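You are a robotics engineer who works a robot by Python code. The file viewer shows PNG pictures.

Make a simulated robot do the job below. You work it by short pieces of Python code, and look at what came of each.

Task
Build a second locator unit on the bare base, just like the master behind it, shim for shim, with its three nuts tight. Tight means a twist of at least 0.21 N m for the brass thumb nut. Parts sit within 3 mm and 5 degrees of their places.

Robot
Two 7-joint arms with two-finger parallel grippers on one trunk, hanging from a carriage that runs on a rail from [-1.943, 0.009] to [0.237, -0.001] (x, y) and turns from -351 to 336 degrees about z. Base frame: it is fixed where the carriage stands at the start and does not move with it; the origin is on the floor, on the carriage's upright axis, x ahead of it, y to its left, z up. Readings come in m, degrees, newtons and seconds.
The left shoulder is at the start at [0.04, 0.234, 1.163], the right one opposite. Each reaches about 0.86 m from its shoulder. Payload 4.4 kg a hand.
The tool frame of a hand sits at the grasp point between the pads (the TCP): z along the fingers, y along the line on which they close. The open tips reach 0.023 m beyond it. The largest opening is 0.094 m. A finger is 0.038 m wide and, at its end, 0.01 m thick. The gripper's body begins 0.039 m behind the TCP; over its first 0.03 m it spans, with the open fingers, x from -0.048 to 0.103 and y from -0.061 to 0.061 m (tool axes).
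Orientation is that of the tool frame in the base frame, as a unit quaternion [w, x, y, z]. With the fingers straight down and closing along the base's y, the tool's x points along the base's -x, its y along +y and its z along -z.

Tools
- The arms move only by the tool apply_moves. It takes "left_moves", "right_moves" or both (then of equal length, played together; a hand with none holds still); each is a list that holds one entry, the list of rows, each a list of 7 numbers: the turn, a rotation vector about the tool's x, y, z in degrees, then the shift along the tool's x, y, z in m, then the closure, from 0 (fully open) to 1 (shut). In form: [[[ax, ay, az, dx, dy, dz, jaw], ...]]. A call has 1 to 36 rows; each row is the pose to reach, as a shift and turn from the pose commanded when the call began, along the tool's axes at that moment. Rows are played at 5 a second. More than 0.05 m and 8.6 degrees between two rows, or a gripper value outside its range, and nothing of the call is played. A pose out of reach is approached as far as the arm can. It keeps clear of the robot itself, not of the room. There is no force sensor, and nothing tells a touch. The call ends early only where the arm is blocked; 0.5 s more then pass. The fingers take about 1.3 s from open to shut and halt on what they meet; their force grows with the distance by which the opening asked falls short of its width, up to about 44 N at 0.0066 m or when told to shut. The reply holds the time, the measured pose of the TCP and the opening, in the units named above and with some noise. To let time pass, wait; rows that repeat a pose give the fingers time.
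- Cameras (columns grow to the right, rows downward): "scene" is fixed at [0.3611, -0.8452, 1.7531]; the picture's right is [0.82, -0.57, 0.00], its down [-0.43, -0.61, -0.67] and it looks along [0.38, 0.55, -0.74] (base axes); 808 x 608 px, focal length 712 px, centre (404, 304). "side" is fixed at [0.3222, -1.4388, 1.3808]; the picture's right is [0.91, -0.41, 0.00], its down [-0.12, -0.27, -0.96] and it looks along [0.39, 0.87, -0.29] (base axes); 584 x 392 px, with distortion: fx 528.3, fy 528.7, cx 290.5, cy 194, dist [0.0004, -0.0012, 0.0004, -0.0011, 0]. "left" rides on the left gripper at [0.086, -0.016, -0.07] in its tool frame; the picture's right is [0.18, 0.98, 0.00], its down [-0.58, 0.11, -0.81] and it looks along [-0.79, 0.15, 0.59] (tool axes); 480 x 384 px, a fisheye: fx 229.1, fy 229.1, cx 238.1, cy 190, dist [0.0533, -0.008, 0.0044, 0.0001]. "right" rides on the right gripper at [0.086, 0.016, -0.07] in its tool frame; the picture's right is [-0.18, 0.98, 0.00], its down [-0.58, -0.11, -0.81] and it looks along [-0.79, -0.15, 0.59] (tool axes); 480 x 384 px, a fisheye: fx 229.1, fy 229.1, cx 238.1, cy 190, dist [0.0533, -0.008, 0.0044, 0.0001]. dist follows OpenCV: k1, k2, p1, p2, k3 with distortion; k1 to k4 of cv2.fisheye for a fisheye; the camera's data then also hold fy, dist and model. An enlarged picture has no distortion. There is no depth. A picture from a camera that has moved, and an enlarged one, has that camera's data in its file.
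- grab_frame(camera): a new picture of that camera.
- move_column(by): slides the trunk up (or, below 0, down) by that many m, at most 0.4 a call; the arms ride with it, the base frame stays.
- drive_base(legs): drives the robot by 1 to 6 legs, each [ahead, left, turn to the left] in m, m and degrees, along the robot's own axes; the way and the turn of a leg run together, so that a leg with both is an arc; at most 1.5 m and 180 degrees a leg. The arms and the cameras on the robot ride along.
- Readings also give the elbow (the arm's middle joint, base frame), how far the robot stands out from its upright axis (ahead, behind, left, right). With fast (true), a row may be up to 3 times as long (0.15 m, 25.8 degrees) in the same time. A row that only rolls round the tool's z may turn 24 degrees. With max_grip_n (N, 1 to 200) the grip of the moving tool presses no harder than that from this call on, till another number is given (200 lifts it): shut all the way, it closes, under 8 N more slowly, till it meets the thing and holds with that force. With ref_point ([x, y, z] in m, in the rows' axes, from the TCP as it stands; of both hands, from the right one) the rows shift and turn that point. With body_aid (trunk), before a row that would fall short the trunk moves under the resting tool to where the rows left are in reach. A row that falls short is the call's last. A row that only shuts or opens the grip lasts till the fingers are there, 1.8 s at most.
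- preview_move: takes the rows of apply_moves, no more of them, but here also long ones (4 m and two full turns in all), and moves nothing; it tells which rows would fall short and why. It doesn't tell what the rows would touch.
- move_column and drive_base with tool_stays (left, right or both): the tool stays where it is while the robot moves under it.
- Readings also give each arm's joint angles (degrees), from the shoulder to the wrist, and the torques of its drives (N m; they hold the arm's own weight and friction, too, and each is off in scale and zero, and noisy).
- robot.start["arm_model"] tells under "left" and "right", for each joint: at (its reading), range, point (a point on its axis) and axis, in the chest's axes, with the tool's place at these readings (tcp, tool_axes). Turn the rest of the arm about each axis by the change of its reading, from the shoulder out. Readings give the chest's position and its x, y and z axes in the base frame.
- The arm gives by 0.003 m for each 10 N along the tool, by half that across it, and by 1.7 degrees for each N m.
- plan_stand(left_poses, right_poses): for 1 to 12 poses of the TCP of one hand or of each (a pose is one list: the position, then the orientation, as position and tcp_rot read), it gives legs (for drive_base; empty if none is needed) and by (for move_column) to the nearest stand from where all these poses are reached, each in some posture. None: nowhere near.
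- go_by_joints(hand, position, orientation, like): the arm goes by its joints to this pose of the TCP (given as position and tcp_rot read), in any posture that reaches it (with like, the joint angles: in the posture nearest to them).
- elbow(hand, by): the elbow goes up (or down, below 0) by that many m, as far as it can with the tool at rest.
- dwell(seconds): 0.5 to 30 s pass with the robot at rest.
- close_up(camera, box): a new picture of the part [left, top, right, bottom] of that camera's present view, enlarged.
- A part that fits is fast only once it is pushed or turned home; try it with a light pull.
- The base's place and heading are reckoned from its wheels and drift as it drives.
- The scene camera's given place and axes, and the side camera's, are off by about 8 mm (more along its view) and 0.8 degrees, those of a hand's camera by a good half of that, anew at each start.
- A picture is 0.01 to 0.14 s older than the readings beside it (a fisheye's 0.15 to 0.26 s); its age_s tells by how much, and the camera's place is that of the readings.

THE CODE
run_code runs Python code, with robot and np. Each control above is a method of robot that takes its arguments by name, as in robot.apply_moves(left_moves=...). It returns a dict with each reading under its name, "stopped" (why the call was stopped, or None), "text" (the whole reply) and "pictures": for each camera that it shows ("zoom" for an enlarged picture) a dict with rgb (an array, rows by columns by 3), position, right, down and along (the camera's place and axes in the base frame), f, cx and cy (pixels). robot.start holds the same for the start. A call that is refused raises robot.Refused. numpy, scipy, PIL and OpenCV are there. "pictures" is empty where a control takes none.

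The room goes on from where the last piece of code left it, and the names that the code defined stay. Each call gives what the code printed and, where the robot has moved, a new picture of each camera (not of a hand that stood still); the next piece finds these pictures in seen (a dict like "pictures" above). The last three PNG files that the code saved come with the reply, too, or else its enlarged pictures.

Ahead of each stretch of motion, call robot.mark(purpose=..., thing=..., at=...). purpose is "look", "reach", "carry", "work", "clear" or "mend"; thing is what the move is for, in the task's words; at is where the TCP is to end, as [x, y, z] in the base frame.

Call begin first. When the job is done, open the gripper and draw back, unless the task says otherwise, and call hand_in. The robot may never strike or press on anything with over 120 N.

Request:
begin()

```text
The code runs in /workdir/runs/start0.
time: 0.0
left_position: [0.611, 0.0768, 1.2369]
left_tcp_rot: [0.0, 0.0, 1.0, 0.0]
left_gripper_width: 0.0942
left_joint angles: [103.6, 12.2, -71.3, 60.3, 91.4, -115.2, 50.6]
left_joint torques: [18.07, 2.06, 6.91, 0.85, -0.06, 0.08, -0.34]
left_elbow: [0.4024, 0.2862, 1.2617]
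right_position: [0.3594, -0.2686, 1.2334]
right_tcp_rot: [0.0, 0.0, 1.0, 0.001]
right_gripper_width: 0.094
right_joint angles: [107.5, 57.8, -67.4, 122.0, -59.8, 115.2, -107.0]
right_joint torques: [13.71, -3.82, 6.68, -3.61, 0.0, -0.17, -0.15]
right_elbow: [0.2493, -0.5338, 1.2427]
trunk travel left (down, up): [-0.3, 0.47]
robot x, y, heading: [0.0008, 0.0032, -0.0]
stands out: [0.665, 0.094, 0.366, 0.612]
chest position: [0.0004, 0.0005, 1.163]
chest axes: [[1.0, 0.0, 0.0], [0.0, 1.0, 0.0], [0.0, 0.0, 1.0]]
at 0 s; pictures: scene, right, left, side
```

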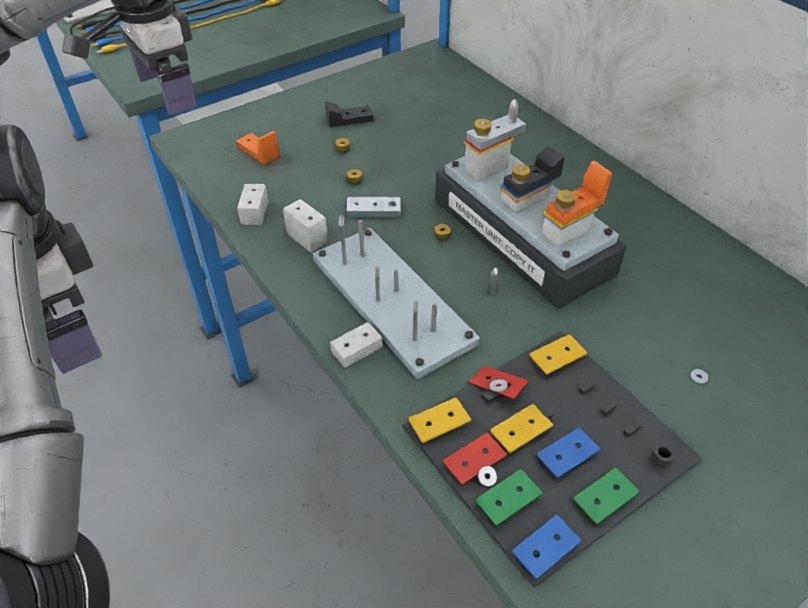

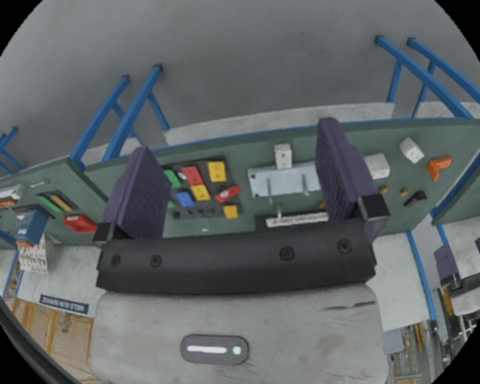

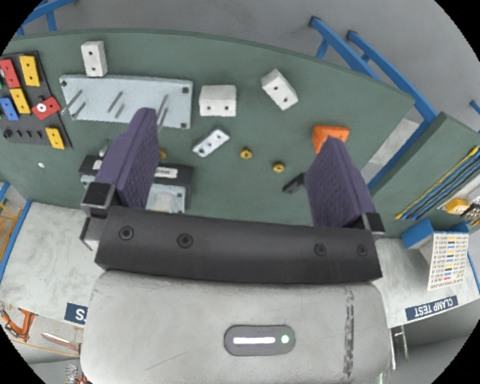

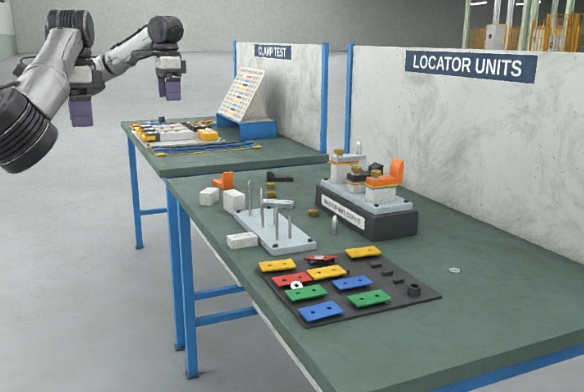

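```python
import numpy as np, cv2, json
from PIL import Image
print(robot.start.keys())
for k,v in robot.start['pictures'].items():
    print(k,{a:(b if a!='rgb' else b.shape) for a,b in v.items()})
print(robot.start['arm_model'])
r=robot.close_up(camera='scene',box=[430,80,640,310])
print({a:(b if a!='rgb' else b.shape) for a,b in r['pictures']['zoom'].items()})
r=robot.close_up(camera='side',box=[305,130,425,245])
r=robot.close_up(camera='scene',box=[220,85,520,385])
```

```text
dict_keys(['stopped', 'text', 'time', 'left_position', 'left_tcp_rot', 'left_gripper_width', 'left_joint angles', 'left_joint torques', 'left_elbow', 'right_position', 'right_tcp_rot', 'right_gripper_width', 'right_joint angles', 'right_joint torques', 'right_elbow', 'trunk travel left (down, up)', 'robot x, y, heading', 'stands out', 'chest position', 'chest axes', 'pictures', 'arm_model'])
scene {'position': array([ 0.3611, -0.8452,  1.7531]), 'right': array([ 0.8197, -0.5728,  0.    ]), 'down': array([-0.4265, -0.6103, -0.6675]), 'along': array([ 0.3824,  0.5472, -0.7446]), 'f': 711.6, 'cx': 404.0, 'cy': 304.0, 'age_s': 0.031, 'rgb': (608, 808, 3)}
right {'position': array([ 0.2735, -0.2515,  1.3014]), 'right': array([ 1.846e-01,  9.828e-01, -7.000e-04]), 'down': array([ 0.5803, -0.1084,  0.8071]), 'along': array([ 0.7932, -0.1494, -0.5904]), 'f': 229.1, 'cx': 238.1, 'cy': 190.0, 'fy': 229.1, 'dist': array([ 0.0533, -0.008 ,  0.0044,  0.0001]), 'model': 'fisheye', 'age_s': 0.217, 'rgb': (384, 480, 3)}
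left {'position': array([0.5241, 0.0609, 1.3053]), 'right': array([-0.1831,  0.9831, -0.0014]), 'down': array([0.5816, 0.1095, 0.8061]), 'along': array([ 0.7926,  0.1468, -0.5919]), 'f': 229.1, 'cx': 238.1, 'cy': 190.0, 'fy': 229.1, 'dist': array([ 0.0533, -0.008 ,  0.0044,  0.0001]), 'model': 'fisheye', 'age_s': 0.168, 'rgb': (384, 480, 3)}
side {'position': array([ 0.3222, -1.4388,  1.3808]), 'right': array([ 0.9137, -0.4064,  0.    ]), 'down': array([-0.1186, -0.2665, -0.9565]), 'along': array([ 0.3888,  0.8739, -0.2917]), 'f': 528.3, 'cx': 290.5, 'cy': 194.0, 'fy': 528.7, 'dist': array([ 0.0004, -0.0012,  0.0004, -0.0011,  0.    ]), 'model': 'radial', 'age_s': 0.025, 'rgb': (392, 584, 3)}
{'left': {'at': [103.56, 12.21, -71.29, 60.3, 91.35, -115.17, 50.6], 'range': [[-66.0, 170.0], [-23.0, 147.0], [-147.0, 147.0], [2.0, 144.0], [-164.0, 164.0], [-115.0, 115.0], [-172.0, 172.0]], 'point': [[0.04, 0.1614, 0.0], [0.04, 0.2344, 0.0], [0.1467, 0.2581, 0.0258], [0.3996, 0.2846, 0.0971], [0.4834, 0.2318, 0.142], [0.6105, 0.077, 0.2361], [0.6105, 0.077, 0.1811]], 'axis': [[0.0, -1.0, 0.0], [-0.2345, 0.0, 0.9721], [-0.9501, -0.2114, -0.2292], [0.288, -0.3135, -0.9048], [-0.5745, 0.6994, -0.4252], [-0.7727, -0.6347, 0.0], [0.0001, 0.0, 1.0]], 'slides': [False, False, False, False, False, False, False], 'tcp': [0.6105, 0.077, 0.0741], 'tool_axes': [[-1.0, 0.0, 0.0001], [0.0, 1.0, 0.0], [-0.0001, 0.0, -1.0]]}, 'right': {'at': [107.54, 57.78, -67.42, 122.02, -59.83, 115.16, -106.96], 'range': [[-66.0, 170.0], [-23.0, 147.0], [-147.0, 147.0], [2.0, 144.0], [-164.0, 164.0], [-115.0, 115.0], [-172.0, 172.0]], 'point': [[0.04, -0.1614, 0.0], [0.04, -0.2343, 0.0], [0.0971, -0.3294, 0.0181], [0.25, -0.5358, 0.079], [0.3014, -0.4599, 0.1375], [0.3598, -0.2682, 0.2315], [0.3598, -0.2682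, 0.1765]], 'axis': [[0.0, -1.0, 0.0], [0.3014, 0.0, -0.9535], [0.5083, -0.846, 0.1607], [-0.5881, -0.2047, 0.7825], [0.2639, 0.8659, 0.4249], [-0.9565, 0.2916, -0.0002], [0.0001, -0.0004, -1.0]], 'slides': [False, False, False, False, False, False, False], 'tcp': [0.3599, -0.2683, 0.0695], 'tool_axes': [[-1.0, -0.0001, -0.0001], [-0.0001, 1.0, -0.0004], [0.0001, -0.0004, -1.0]]}}
{'position': array([ 0.3611, -0.8452,  1.7531]), 'right': array([ 0.8197, -0.5728,  0.    ]), 'down': array([-0.4265, -0.6103, -0.6675]), 'along': array([ 0.3824,  0.5472, -0.7446]), 'f': 1881.1, 'cx': 57.7, 'cy': 592.1, 'age_s': 0.031, 'rgb': (608, 808, 3)}
at 0 s; pictures: 002_zoom.png, 003_zoom.png, 004_zoom.png
```

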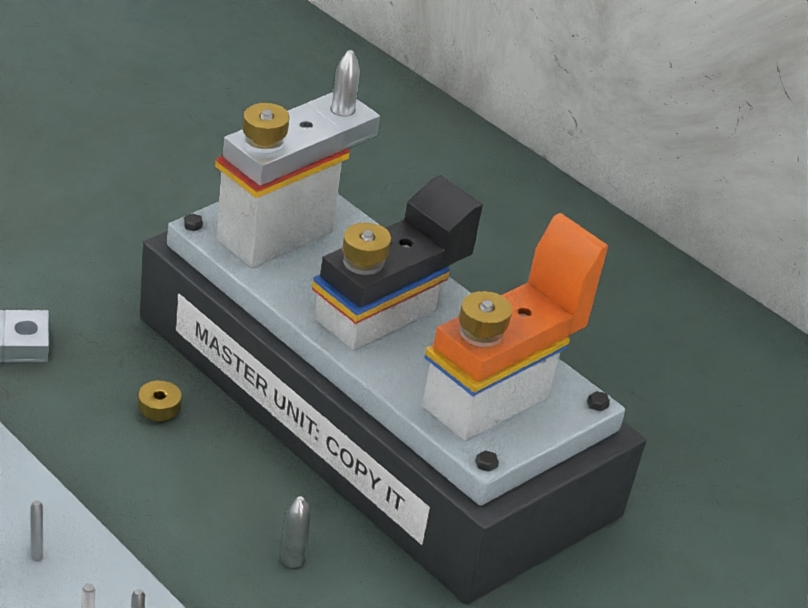

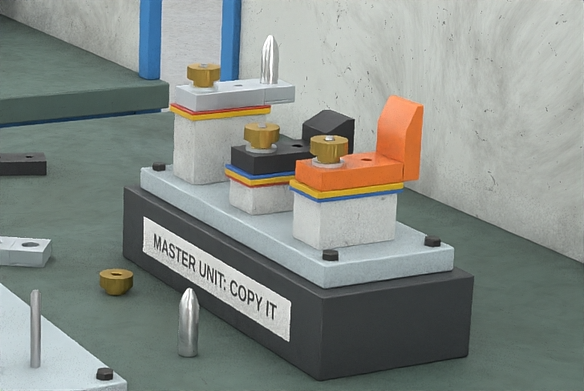

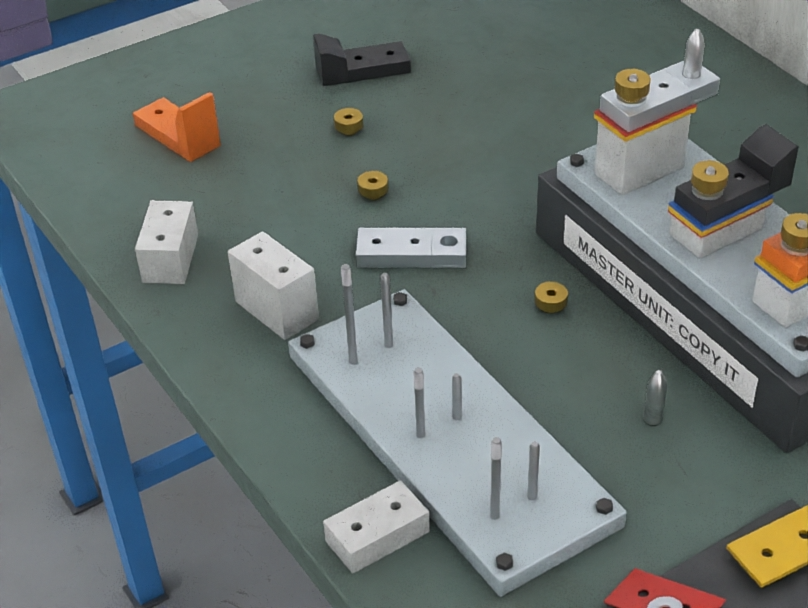

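```python
Z={}
def zoom(cam,box,name=None):
    r=robot.close_up(camera=cam,box=box)
    p=r['pictures']['zoom']
    if name: Z[name]=p
    return p
zoom('scene',[450,92,550,182],'m1');zoom('scene',[485,138,585,218],'m2');zoom('scene',[528,158,628,248],'m3')
```

```text
at 0 s; pictures: 005_zoom.png, 006_zoom.png, 007_zoom.png
```

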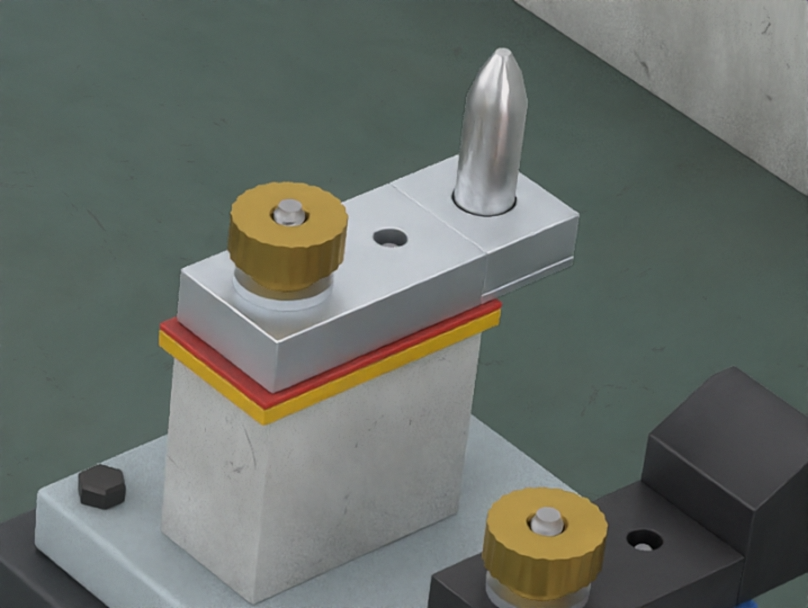

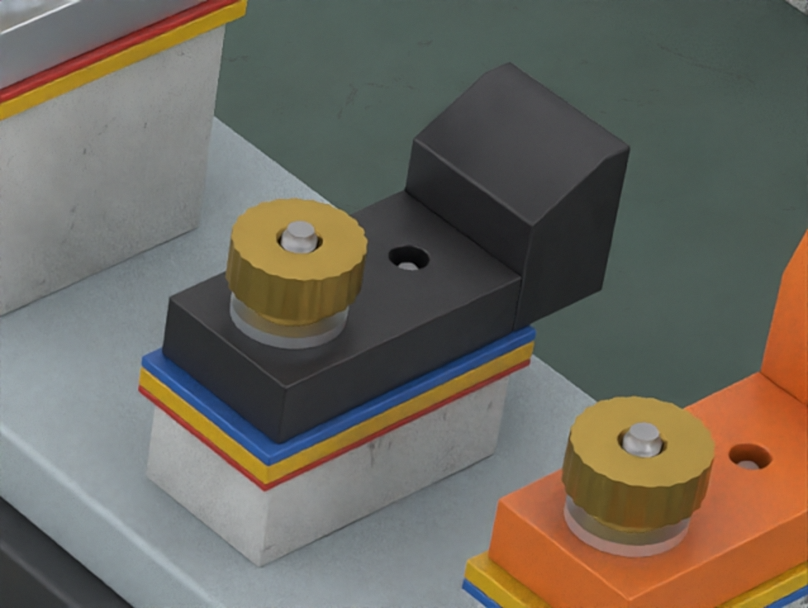

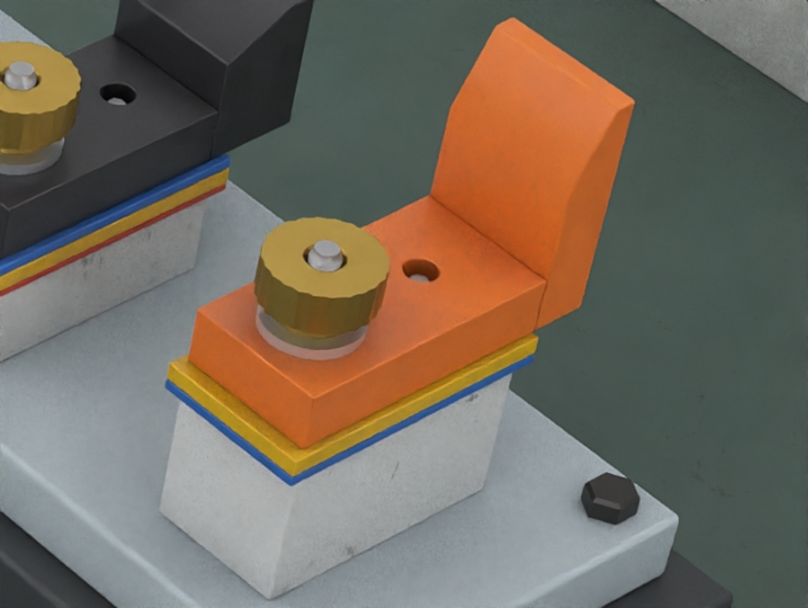

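```python
zoom('side',[320,135,385,190],'s1');zoom('side',[350,150,415,205],'s2');zoom('scene',[395,325,715,590],'mat')
```

```text
at 0 s; pictures: 008_zoom.png, 009_zoom.png, 010_zoom.png
```

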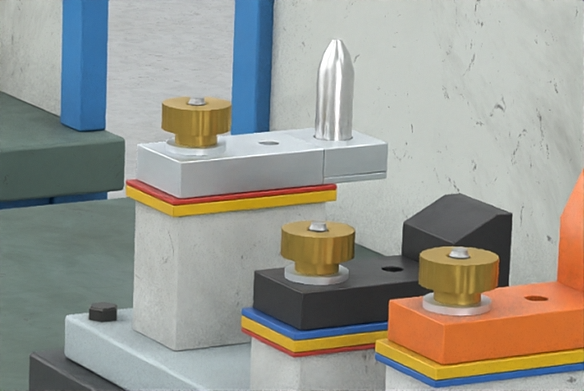

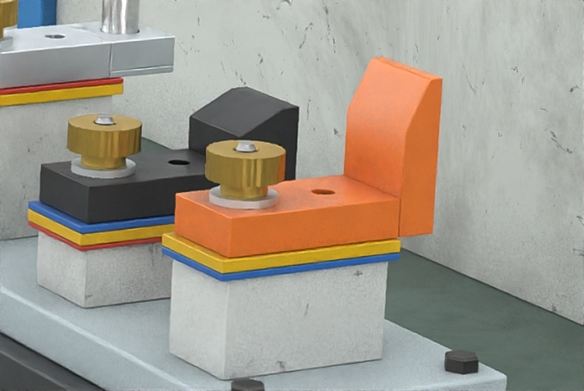

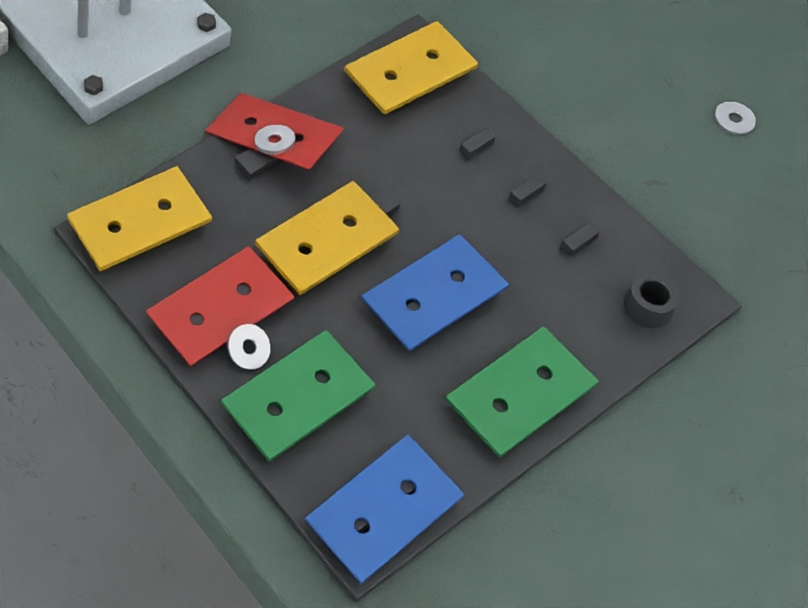

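```python
zoom('scene',[455,345,555,425],'r1');zoom('scene',[435,425,545,510],'r2');zoom('side',[250,235,370,325],'smat')
```

```text
at 0 s; pictures: 011_zoom.png, 012_zoom.png, 013_zoom.png
```

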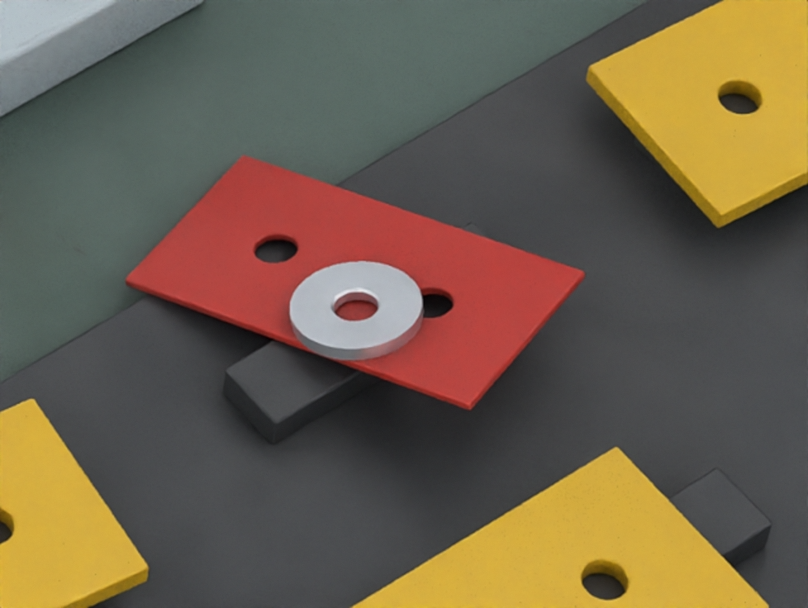

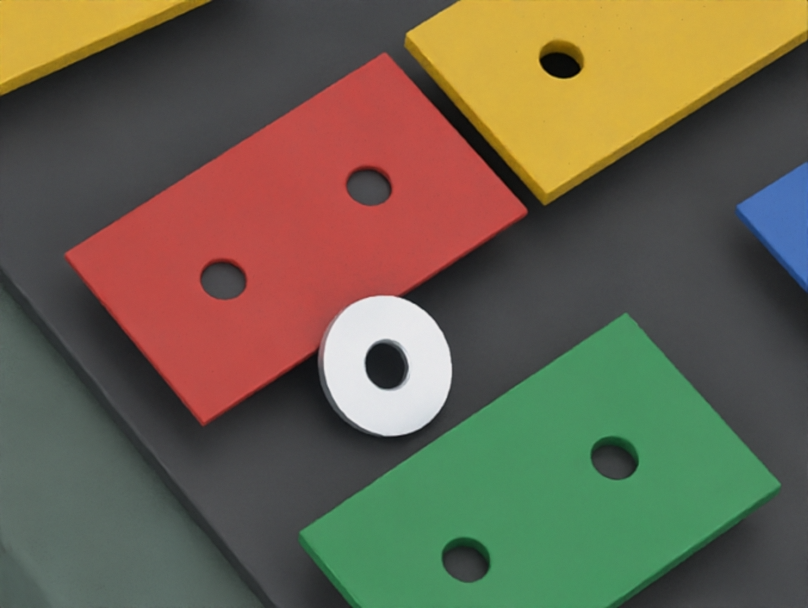

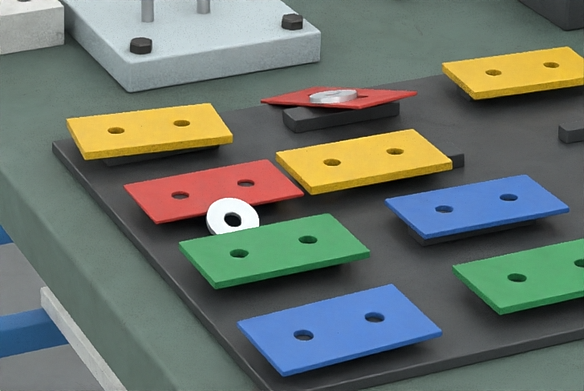

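```python
p=zoom('left',[40,30,240,180],'L1');print({a:(b if a!='rgb' else b.shape) for a,b in p.items()})
zoom('left',[180,55,370,200],'L2');zoom('right',[155,140,335,240],'R1')
```

```text
{'position': array([0.5241, 0.0609, 1.3053]), 'right': array([-0.1831,  0.9831, -0.0014]), 'down': array([0.5816, 0.1095, 0.8061]), 'along': array([ 0.7926,  0.1468, -0.5919]), 'f': 348.8, 'cx': 476.4, 'cy': 439.9, 'age_s': 0.168, 'rgb': (480, 480, 3)}
at 0 s; pictures: 014_zoom.png, 015_zoom.png, 016_zoom.png
```

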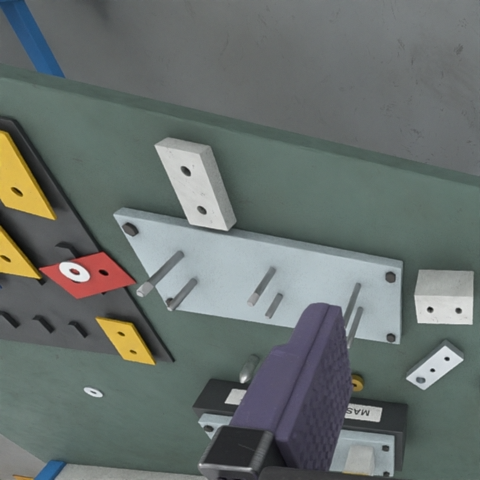

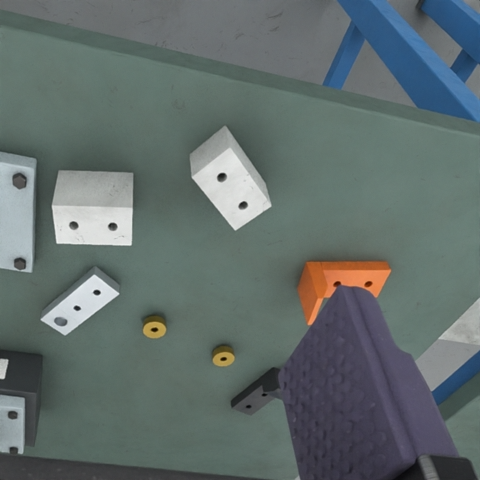

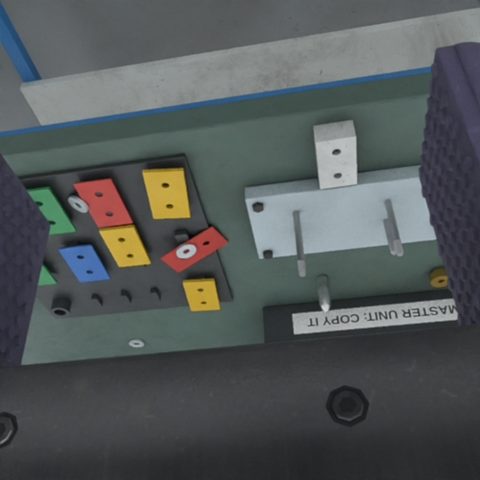

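```python
from scipy.spatial.transform import Rotation as Rot
from scipy.optimize import least_squares
def camR(p):
    M=np.stack([p['right'],p['down'],p['along']],1)
    U,S,Vt=np.linalg.svd(M);return U@Vt
def ray(p,u,v):
    if p.get('model')=='fisheye':
        K=np.array([[p['f'],0,p['cx']],[0,p['fy'],p['cy']],[0,0,1.]])
        x,y=cv2.fisheye.undistortPoints(np.array([[[u,v]]],float),K,np.array(p['dist'],float))[0,0]
    else:
        x=(u-p['cx'])/p['f'];y=(v-p['cy'])/p.get('fy',p['f'])
    d=camR(p)@np.array([x,y,1.]);return np.array(p['position']),d/np.linalg.norm(d)
def proj(p,P):
    P=np.atleast_2d(np.array(P,float));c=(P-p['position'])@camR(p)
    if p.get('model')=='fisheye':
        r=np.hypot(c[:,0],c[:,1]);th=np.arctan2(r,c[:,2]);k=p['dist']
        td=th*(1+k[0]*th**2+k[1]*th**4+k[2]*th**6+k[3]*th**8)
        o=np.stack([p['f']*td*c[:,0]/r+p['cx'],p['f']*td*c[:,1]/r+p['cy']],1)
    else:
        o=np.stack([p['f']*c[:,0]/c[:,2]+p['cx'],p.get('fy',p['f'])*c[:,1]/c[:,2]+p['cy']],1)
    return o[0] if len(o)==1 else o
def onz(p,u,v,z):
    o,d=ray(p,u,v);return o+d*(z-o[2])/d[2]
def tri(obs):
    A=np.zeros((3,3));b=np.zeros(3);rs=[]
    for p,u,v in obs:
        o,d=ray(p,u,v);M=np.eye(3)-np.outer(d,d);A+=M;b+=M@o;rs.append((o,M))
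    X=np.linalg.solve(A,b);return X,[round(1000*np.linalg.norm(M@(X-o)),1) for o,M in rs]
np.set_printoptions(precision=4,suppress=True,linewidth=160)
S0=robot.start['pictures']
sc=S0['scene']
print('bolt near-front',tri([(sc,420,362),(Z['L1'],130,229),(Z['R1'],258,207),(Z['smat'],140,44)]))
print('bolt near-back',tri([(sc,469,335),(Z['R1'],268,254),(Z['smat'],292,20)]))
print('bolt far-front',tri([(sc,322,253),(Z['L1'],392,277),(Z['L2'],20,180)]))
print('bolt far-back',tri([(sc,368,232),(Z['L1'],391,337),(Z['L2'],20,263)]))
print('washer tbl',tri([(sc,699,376),(Z['L1'],93,392),(Z['R1'],136,343),(S0['side'],455,270)]))
print('washer red',tri([(Z['r1'],356,304),(Z['L1'],74,271),(Z['R1'],186,251),(Z['smat'],332,95)]))
print('nut1',tri([(sc,354,174),(Z['L2'],154,327)]))
print('nut2',tri([(sc,343,143),(Z['L2'],223,356)]))
print('tallblock hole',tri([(sc,298,209),(Z['L2'],112,227)]),tri([(sc,310,218),(Z['L2'],73,226)]))
print('midblock hole',tri([(sc,254,190),(Z['L2'],242,205)]),tri([(sc,250,202),(Z['L2'],221,177)]))
print('shortblock hole',tri([(sc,347,345),(Z['L1'],185,171),(Z['R1'],337,152)]),tri([(sc,366,335),(Z['L1'],202,210),(Z['R1'],338,175)]))
```

```text
bolt near-front (array([ 0.7782, -0.3044,  0.8724]), [np.float64(12.8), np.float64(4.8), np.float64(10.2), np.float64(6.7)])
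bolt near-back (array([ 0.8737, -0.3072,  0.8749]), [np.float64(13.0), np.float64(9.7), np.float64(6.0)])
bolt far-front (array([ 0.7755, -0.0044,  0.8663]), [np.float64(8.3), np.float64(4.4), np.float64(4.0)])
bolt far-back (array([ 0.8711, -0.006 ,  0.8679]), [np.float64(7.0), np.float64(3.3), np.float64(3.7)])
washer tbl (array([ 1.1278, -0.5639,  0.8503]), [np.float64(9.9), np.float64(6.6), np.float64(13.0), np.float64(3.6)])
washer red (array([ 0.8502, -0.4074,  0.8701]), [np.float64(11.4), np.float64(5.3), np.float64(11.4), np.float64(5.4)])
nut1 (array([0.9427, 0.1596, 0.8625]), [np.float64(5.0), np.float64(5.0)])
nut2 (array([0.9807, 0.2643, 0.8612]), [np.float64(5.0), np.float64(5.0)])
tallblock hole (array([0.7796, 0.0842, 0.9049]), [np.float64(7.4), np.float64(7.4)]) (array([0.7843, 0.0484, 0.9064]), [np.float64(7.3), np.float64(7.3)])
midblock hole (array([0.7473, 0.2026, 0.8849]), [np.float64(7.3), np.float64(7.3)]) (array([0.7252, 0.1749, 0.8845]), [np.float64(7.3), np.float64(7.3)])
shortblock hole (array([ 0.6994, -0.2123,  0.8766]), [np.float64(11.6), np.float64(4.3), np.float64(11.0)]) (array([ 0.7354, -0.2117,  0.8758]), [np.float64(11.5), np.float64(4.6), np.float64(10.9)])
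at 0 s; pictures: none, as the robot has not moved
```

```python
import time
t=time.time();p=robot.close_up(camera='scene',box=[300,200,435,301]);print(time.time()-t, p['text'], p['pictures']['zoom']['f'])
t=time.time();p=robot.grab_frame(camera='left');print(time.time()-t, p['text'], p.keys())
def quat(R):
    q=Rot.from_matrix(R).as_quat();return [float(q[3]),float(q[0]),float(q[1]),float(q[2])]
def Rq(q): return Rot.from_quat([q[1],q[2],q[3],q[0]]).as_matrix()
def Rz(a): return Rot.from_euler('z',a,degrees=True).as_matrix()
def Ry(a): return Rot.from_euler('y',a,degrees=True).as_matrix()
def Rx(a): return Rot.from_euler('x',a,degrees=True).as_matrix()
RD=np.diag([-1.,1,-1])
def Rt(yaw,tilt=0): return Rz(yaw)@Ry(-tilt)@RD   # tilt>0: fingers point away along the yaw direction
print(Rt(0,30)[:,2])
for tilt in (0,30,40,45,50,55,60):
    try:
        r=robot.plan_stand(right_poses=[[1.128-0.023*np.sin(np.radians(tilt))*.85,-0.564+0.023*np.sin(np.radians(tilt))*.53,0.88]+quat(Rt(-32,tilt))])
        print(tilt,r['text'])
    except Exception as e: print(tilt,e)
for nm,P in dict(black=[1.04,0.32,0.88],nut2=[0.98,0.264,0.88],orange=[0.82,0.33,0.88]).items():
    print(nm,robot.plan_stand(left_poses=[P+quat(Rt(0))])['text'])
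```

```text
4.150765419006348 5.99 times; it has an f, cx and cy of its own 4259.0
5.527218341827393 taken dict_keys(['stopped', 'text', 'taken', 'pictures'])
[ 0.5    0.    -0.866]
0 legs: None
by: None
30 legs: None
by: None
40 legs: None
by: None
45 legs: None
by: None
50 legs: None
by: None
55 legs: None
by: None
60 legs: [[0.2342, -0.001, 0.0], [0.0, 0.0, 60.0]]
by: -0.2
black legs: [[0.2342, -0.001, 0.0], [0.0, 0.0, -60.0]]
by: -0.1
nut2 legs: [[0.2342, -0.001, 0.0], [0.0, 0.0, -60.0]]
by: 0.0
orange legs: [[0.2342, -0.001, 0.0]]
by: 0.0
at 0 s; pictures: scene, side, 017_zoom.png
```

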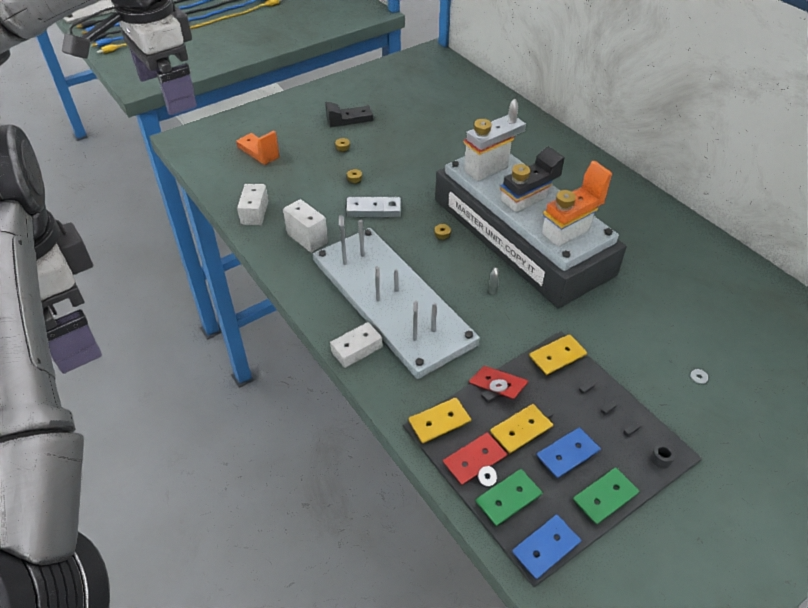

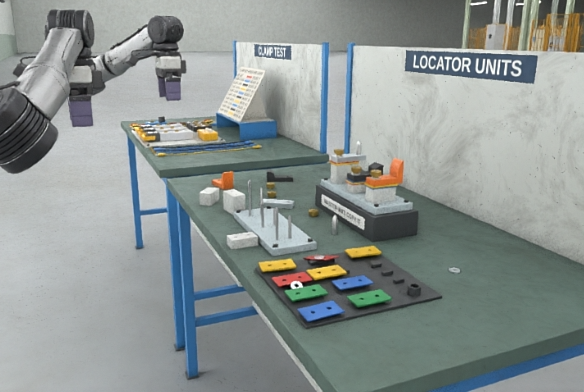

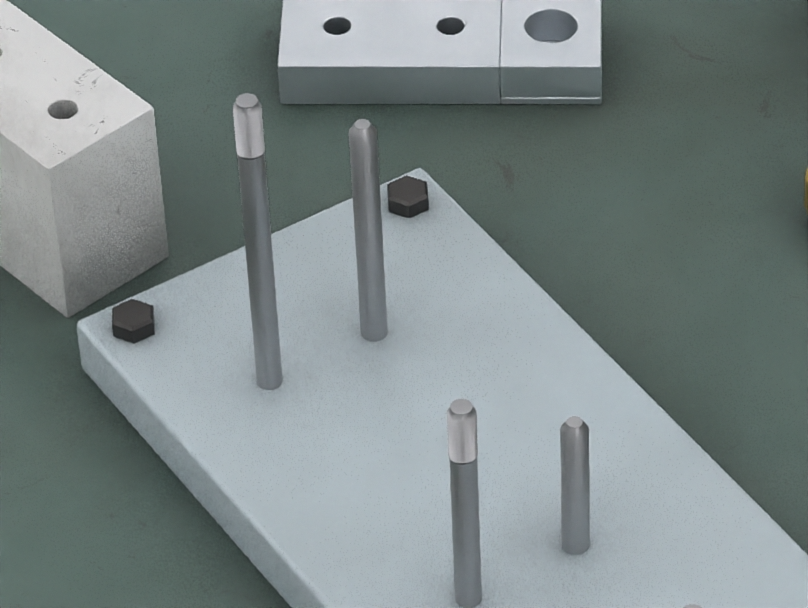

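```python
zoom('scene',[300,200,435,301],'b1');zoom('scene',[355,278,490,379],'b2');zoom('side',[222,178,319,243],'sb1')
```

```text
at 0 s; pictures: 030_zoom.png, 031_zoom.png, 032_zoom.png
```

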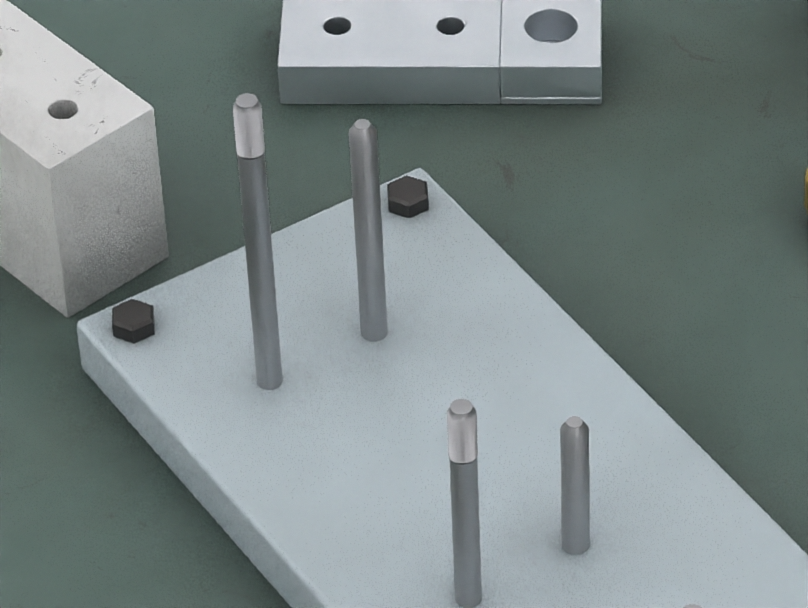

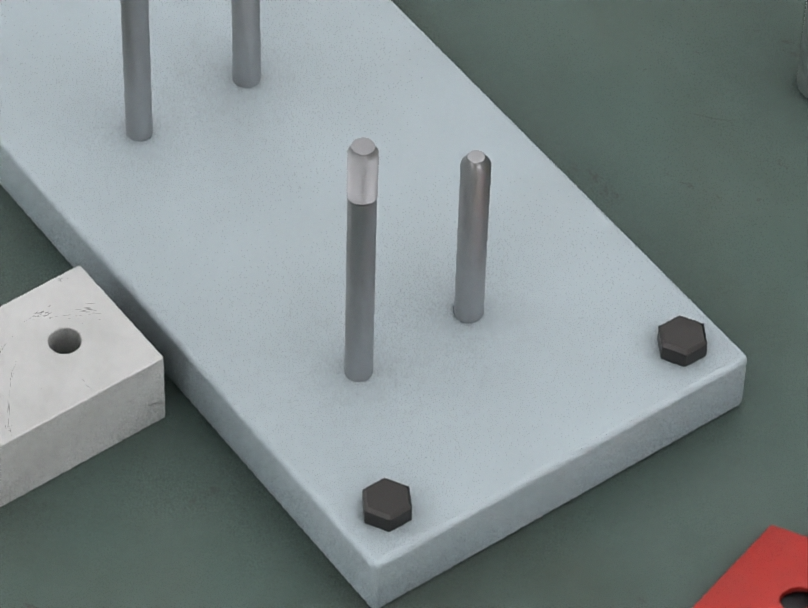

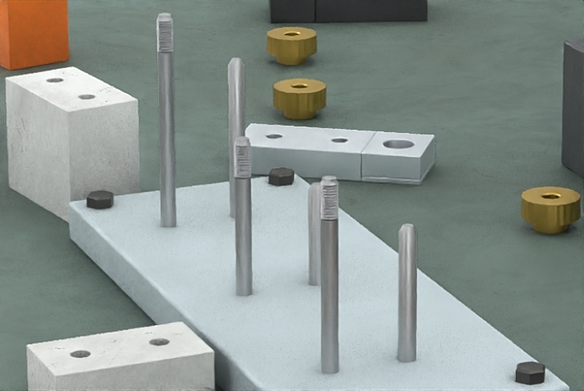

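```python
zoom('side',[222,198,319,263],'sb2');zoom('scene',[215,160,350,261],'k1');zoom('scene',[225,88,360,189],'k2')
```

```text
at 0 s; pictures: 033_zoom.png, 034_zoom.png, 035_zoom.png
```

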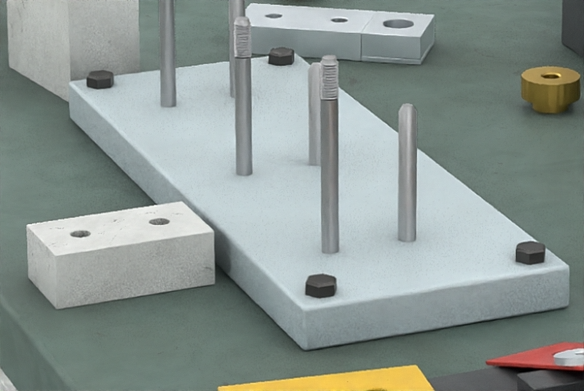

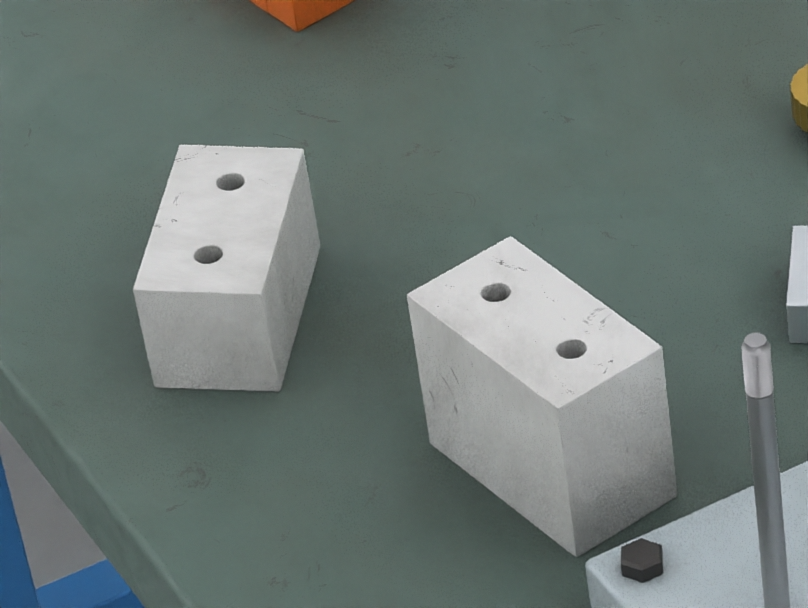

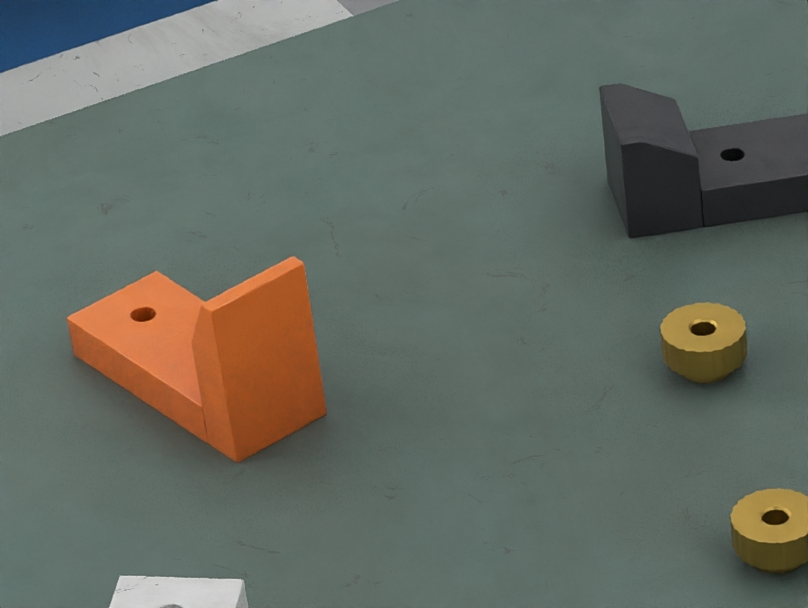

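```python
zoom('left',[55,65,135,145],'l1');zoom('left',[160,70,240,150],'l2');zoom('left',[225,60,335,180],'l3')
for k in ('l1','l2','l3'): print(Z[k]['f'],Z[k]['position'],Z[k]['along'])
```

```text
774.1 [0.5241 0.0609 1.3053] [ 0.7926  0.1468 -0.5919]
1160.2 [0.5241 0.0609 1.3053] [ 0.7926  0.1468 -0.5919]
774.8 [0.5241 0.0609 1.3053] [ 0.7926  0.1468 -0.5919]
at 0 s; pictures: 036_zoom.png, 037_zoom.png, 038_zoom.png
```

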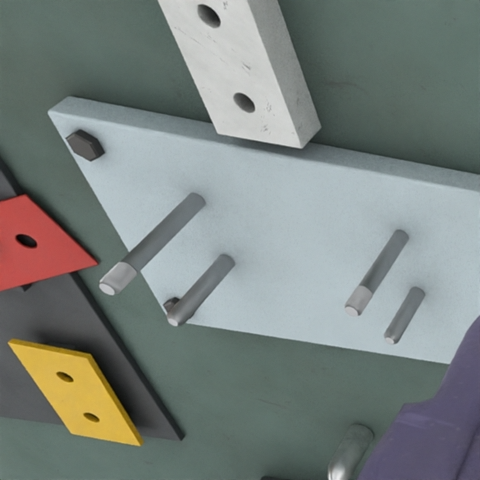

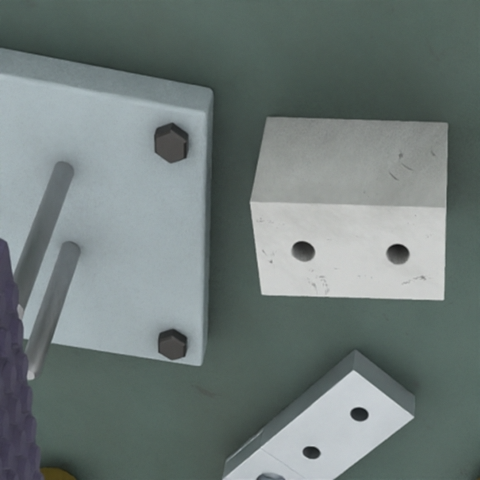

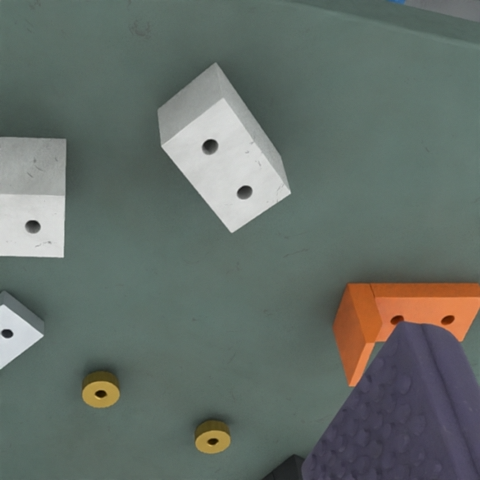

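```python
zoom('right',[240,138,320,218],'rr1');zoom('right',[165,155,245,235],'rr2');zoom('right',[360,125,460,215],'rr3')
for k in ('rr1','rr2','rr3'): print(Z[k]['f'],Z[k]['position'],Z[k]['along'])
```

```text
1301.6 [ 0.2735 -0.2515  1.3014] [ 0.7932 -0.1494 -0.5904]
1321.0 [ 0.2735 -0.2515  1.3014] [ 0.7932 -0.1494 -0.5904]
596.8 [ 0.2735 -0.2515  1.3014] [ 0.7932 -0.1494 -0.5904]
at 0 s; pictures: 039_zoom.png, 040_zoom.png, 041_zoom.png
```

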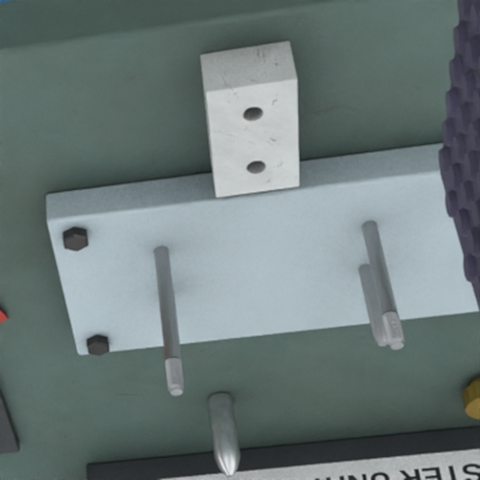

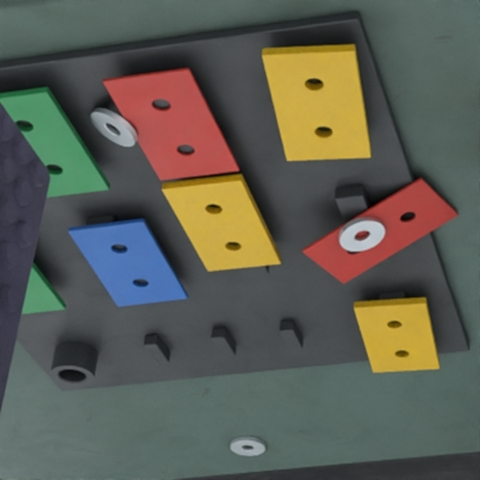

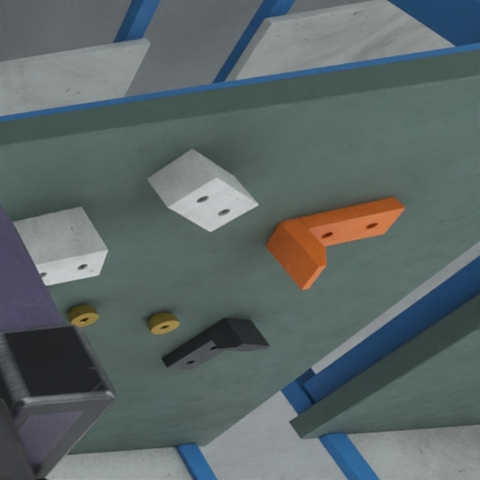

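```python
from scipy.ndimage import map_coordinates, gaussian_filter
def prep(p):
    if 'lab' not in p:
        lab=cv2.cvtColor(np.ascontiguousarray(p['rgb']).astype(np.uint8),cv2.COLOR_RGB2LAB).astype(np.float32)
        p['lab']=np.stack([gaussian_filter(lab[...,i],0.8) for i in range(3)],-1)
    return p['lab']
def edge_search(p,uv,n,w,sig=None):
    lab=prep(p);s=np.arange(-w,w+.01,.25)
    U=uv[:,0,None]+n[:,0,None]*s;V=uv[:,1,None]+n[:,1,None]*s
    pr=np.stack([map_coordinates(lab[...,i],[V,U],order=1,mode='nearest') for i in range(3)],-1)
    g=np.linalg.norm(pr[:,4:]-pr[:,:-4],axis=-1);s2=s[2:-2]
    gw=g*np.exp(-0.5*(s2/(sig or w))**2)
    k=gw.argmax(1);idx=np.arange(len(k))
    # centroid about the peak
    off=np.zeros(len(k))
    for i in idx:
        a,b=max(k[i]-4,0),min(k[i]+5,len(s2));ww=np.maximum(g[i,a:b]-.5*g[i,k[i]],0)+1e-9
        off[i]=(ww*s2[a:b]).sum()/ww.sum()
    H,W=lab.shape[:2]
    ok=(uv[:,0]>1)&(uv[:,0]<W-2)&(uv[:,1]>1)&(uv[:,1]<H-2)
    return off,g[idx,k]*ok
def circ(p,u,v,z,r,nrm=(0,0,1),w=4,fixs=False):
    P=onz(p,u,v,z);nrm=np.array(nrm,float);e1=np.cross(nrm,[0,1,0.]);e1/=np.linalg.norm(e1);e2=np.cross(nrm,e1)
    a=np.linspace(0,2*np.pi,64,endpoint=False)
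    E=proj(p,P+r*(np.outer(np.cos(a),e1)+np.outer(np.sin(a),e2)))-[u,v]
    T=np.roll(E,-1,0)-np.roll(E,1,0);N=np.stack([T[:,1],-T[:,0]],1);N/=np.linalg.norm(N,axis=1)[:,None]
    c=np.array([u,v],float);s=1.
    for ww in (w,w*.7,max(w*.5,2),2):
        off,g=edge_search(p,c+s*E,N,ww)
        A=np.c_[N,(E*N).sum(1)];wt=np.minimum(g/ (np.median(g)+1e-6),1.5);x=np.zeros(3)
        if fixs: A[:,2]=0
        for it in range(6):
            res=off-A@x;W=wt/(1+(res/(1.0 if it>1 else 3))**2)
            x=np.linalg.solve(A.T@(A*W[:,None])+1e-6*np.eye(3),A.T@(W*off))
        c+=x[:2];s+=x[2]
    return c[0],c[1],s*r,float(np.sqrt(np.average((off-A@x)**2,weights=W)))
OBS=[]
def add(key,name,u,v,z=None,r=None,sig=1.2):
    p=Z[key]
    if r:
        u2,v2,rr,e=circ(p,u,v,z,r)
        print(key,name,'d=(%.1f,%.1f) r=%.2f e=%.2f'%(u2-u,v2-v,rr*1000,e))
        if np.hypot(u2-u,v2-v)<2.5: u,v=u2,v2;sig=0.6
    OBS.append((key,name,u,v,sig))
H=0.0044
for k,n,u,v in [('b1','BFF',133,316),('b1','BFB',408,192),('b1','T1',246,100),('b1','D1',363,124),('b1','T2',461,406),('b1','D2',574,422),
 ('b1','T1b',269,380),('b1','D1b',374,332),('b1','D2b',576,544),('b2','T3',363,146),('b2','D3',476,157),('b2','BNF',387,498),('b2','BNB',682,336),
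 ('b2','T3b',358,371),('b2','D3b',468,312),('b2','T2b',139,131),('b2','D2b',246,77),
 ('sb1','T1',165,15),('sb1','D1',236,59),('sb1','T2',242,139),('sb1','T3',329,178),('sb1','D3',407,225),('sb1','BFF',100,195),('sb1','BFB',281,172),('sb2','BNF',321,279),('sb2','BNB',531,246),
 ('l1','BNF',82,147),('l1','T3',107,288),('l1','T2',352,311),('l1','D2',389,341),('l2','BFF',171,148),('l2','BFB',173,349),
 ('rr1','BNF',75,242),('rr1','BNB',98,348),('rr1','T3',176,392),('rr1','T2',397,346)]: add(k,n,u,v)
for k,n,u,v,z in [('b1','tallN',62,109,.905),('k1','tallN',571,349,.905),('k1','tallF',495,292,.905),('sb1','tallF',55,80,.905),('sb1','tallN',86,97,.905),('l2','tallN',303,251,.905),('l2','tallF',398,254,.905),('rr3','tallF',82,267,.905),
 ('k1','midA',208,254,.885),('k1','midB',230,181,.885),('l3','midA',210,146,.885),('l3','midB',244,192,.885),('rr3','midA',202,199,.885),('rr3','midB',223,212,.885),
 ('b1','armA',337,26,.865),('b1','armB',450,26,.865),('sb1','armA',274,136,.865),('sb1','armB',340,140,.865),('l2','armA',359,414,.865),('l2','armB',311,452,.865),
 ('b2','shortB',64,340,.875),('sb2','shortA',80,234,.875),('sb2','shortB',159,221,.875),('l1','shortA',208,15,.875),('l1','shortB',244,102,.875),('rr1','shortA',253,113,.875),('rr1','shortB',256,167,.875),
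 ('k2','orA',143,314,.865),('l3','orA',448,319,.865),('rr3','orA',372,226,.865),
 ('mat','y1A',114,226,.865),('mat','y1B',164,204,.865),('rr2','y1A',314,84,.865),('rr2','y1B',323,131,.865),('smat','y1A',116,130,.865),('smat','y1B',181,123,.865),
 ('mat','y3A',390,75,.865),('mat','y3B',432,54,.865),('rr2','y3A',394,324,.865),('rr2','y3B',401,353,.865),('smat','y3A',493,72,.865),('smat','y3B',550,66,.865),('l1','y3A',65,377,.865),('l1','y3B',91,417,.865),
 ('mat','y2A',304,248,.865),('mat','y2B',349,221,.865),('rr2','y2A',213,208,.865),('rr2','y2B',233,246,.865),('smat','y2A',332,162,.865),('smat','y2B',395,151,.865),
 ('mat','r1A',196,318,.865),('mat','r1B',244,288,.865),('rr2','r1A',161,104,.865),('rr2','r1B',185,150,.865),('smat','r1A',179,195,.865),('smat','r1B',246,182,.865),
 ('mat','bl1A',413,304,.865),('mat','bl1B',457,275,.865),('rr2','bl1A',119,248,.865),('rr2','bl1B',140,282,.865),('smat','bl1A',443,208,.865),('smat','bl1B',509,197,.865),
 ('mat','bl2A',362,525,.865),('mat','bl2B',408,486,.865),('smat','bl2A',303,335,.865),('smat','bl2B',374,317,.865),
 ('r1','r2A',276,248,.865),('l1','r2A',26,240,.865),('rr2','r2A',407,216,.865)]: add(k,n,u,v,z,H)
for k,n,u,v in [('k2','nut1',775,516),('k2','nut2',703,327),('sb1','nut1',300,85),('sb1','nut2',291,33),('l3','nut1',100,394),('l3','nut2',212,441),('rr3','nut1',85,320),('rr3','nut2',166,327),('mat','wC',735,117),('rr2','wC',248,447)]: add(k,n,u,v)
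```

```text
b1 tallN d=(0.5,0.0) r=4.41 e=0.20
k1 tallN d=(0.2,-0.4) r=4.41 e=0.23
k1 tallF d=(0.4,0.1) r=4.41 e=0.22
sb1 tallF d=(-0.5,-0.1) r=4.20 e=0.20
sb1 tallN d=(0.3,-0.5) r=4.22 e=0.13
l2 tallN d=(-0.2,0.0) r=4.39 e=0.12
l2 tallF d=(-0.5,-0.2) r=4.38 e=0.12
rr3 tallF d=(0.0,-0.7) r=3.90 e=0.14
k1 midA d=(-0.1,0.2) r=4.43 e=0.14
k1 midB d=(0.0,0.5) r=4.37 e=0.21
l3 midA d=(-0.4,0.5) r=4.33 e=0.08
l3 midB d=(0.2,0.0) r=4.31 e=0.08
rr3 midA d=(0.2,-0.2) r=3.97 e=0.15
rr3 midB d=(0.3,-0.1) r=4.12 e=0.12
b1 armA d=(-0.1,-0.4) r=4.34 e=0.18
b1 armB d=(-0.0,-0.4) r=4.33 e=0.15
sb1 armA d=(-0.2,0.0) r=4.01 e=0.18
sb1 armB d=(-0.9,0.0) r=3.97 e=0.23
l2 armA d=(-0.0,-0.1) r=4.31 e=0.08
l2 armB d=(0.1,0.2) r=4.28 e=0.15
b2 shortB d=(0.3,0.5) r=4.43 e=0.16
sb2 shortA d=(0.0,-0.5) r=4.16 e=0.17
sb2 shortB d=(-0.2,0.3) r=4.27 e=0.20
l1 shortA d=(0.4,0.7) r=4.37 e=0.20
l1 shortB d=(0.0,0.3) r=4.35 e=0.17
rr1 shortA d=(-0.5,0.4) r=4.31 e=0.11
rr1 shortB d=(-0.3,-0.3) r=4.34 e=0.10
k2 orA d=(-0.3,-0.0) r=4.36 e=0.14
l3 orA d=(-0.7,0.6) r=4.26 e=0.11
rr3 orA d=(-0.5,-0.8) r=4.18 e=0.14
mat y1A d=(-0.0,0.4) r=4.17 e=0.16
mat y1B d=(0.1,0.1) r=4.21 e=0.15
rr2 y1A d=(-0.3,-0.0) r=4.40 e=0.15
rr2 y1B d=(0.2,0.6) r=4.34 e=0.15
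smat y1A d=(-0.4,0.2) r=4.31 e=0.16
smat y1B d=(0.3,-0.2) r=4.28 e=0.13
mat y3A d=(0.3,-0.2) r=4.07 e=0.14
mat y3B d=(0.0,-0.1) r=3.96 e=0.18
rr2 y3A d=(-0.1,-0.0) r=4.31 e=0.09
rr2 y3B d=(0.6,0.3) r=4.28 e=0.07
smat y3A d=(0.0,0.2) r=4.34 e=0.11
smat y3B d=(0.9,-1.4) r=4.24 e=0.15
l1 y3A d=(-0.5,-0.5) r=4.23 e=0.12
l1 y3B d=(0.2,-0.1) r=4.22 e=0.12
mat y2A d=(0.8,0.0) r=4.17 e=0.15
mat y2B d=(0.3,-0.5) r=4.18 e=0.17
rr2 y2A d=(0.4,0.7) r=4.44 e=0.08
rr2 y2B d=(-0.2,-0.3) r=4.32 e=0.12
smat y2A d=(-0.4,0.0) r=4.32 e=0.12
smat y2B d=(-0.5,0.1) r=4.16 e=0.25
mat r1A d=(0.5,0.6) r=4.38 e=0.10
mat r1B d=(-0.7,0.5) r=4.46 e=0.09
rr2 r1A d=(-0.2,0.3) r=4.43 e=0.15
rr2 r1B d=(0.3,-0.5) r=4.39 e=0.13
smat r1A d=(0.8,-0.1) r=4.26 e=0.17
smat r1B d=(-0.6,0.8) r=4.20 e=0.20
mat bl1A d=(-0.3,0.2) r=4.28 e=0.18
mat bl1B d=(0.1,0.6) r=4.34 e=0.14
rr2 bl1A d=(-0.1,0.3) r=4.36 e=0.13
rr2 bl1B d=(0.1,0.6) r=4.28 e=0.20
smat bl1A d=(0.8,0.7) r=4.24 e=0.24
smat bl1B d=(-0.8,0.0) r=4.26 e=0.25
mat bl2A d=(-0.6,0.1) r=4.41 e=0.13
mat bl2B d=(-0.2,0.7) r=4.44 e=0.14
smat bl2A d=(0.2,-0.3) r=4.46 e=0.26
smat bl2B d=(0.1,-0.1) r=4.45 e=0.19
r1 r2A d=(-1.0,0.2) r=3.86 e=0.80
l1 r2A d=(0.3,0.7) r=4.43 e=0.50
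rr2 r2A d=(0.6,0.3) r=3.95 e=0.54
at 0 s; pictures: none, as the robot has not moved
```

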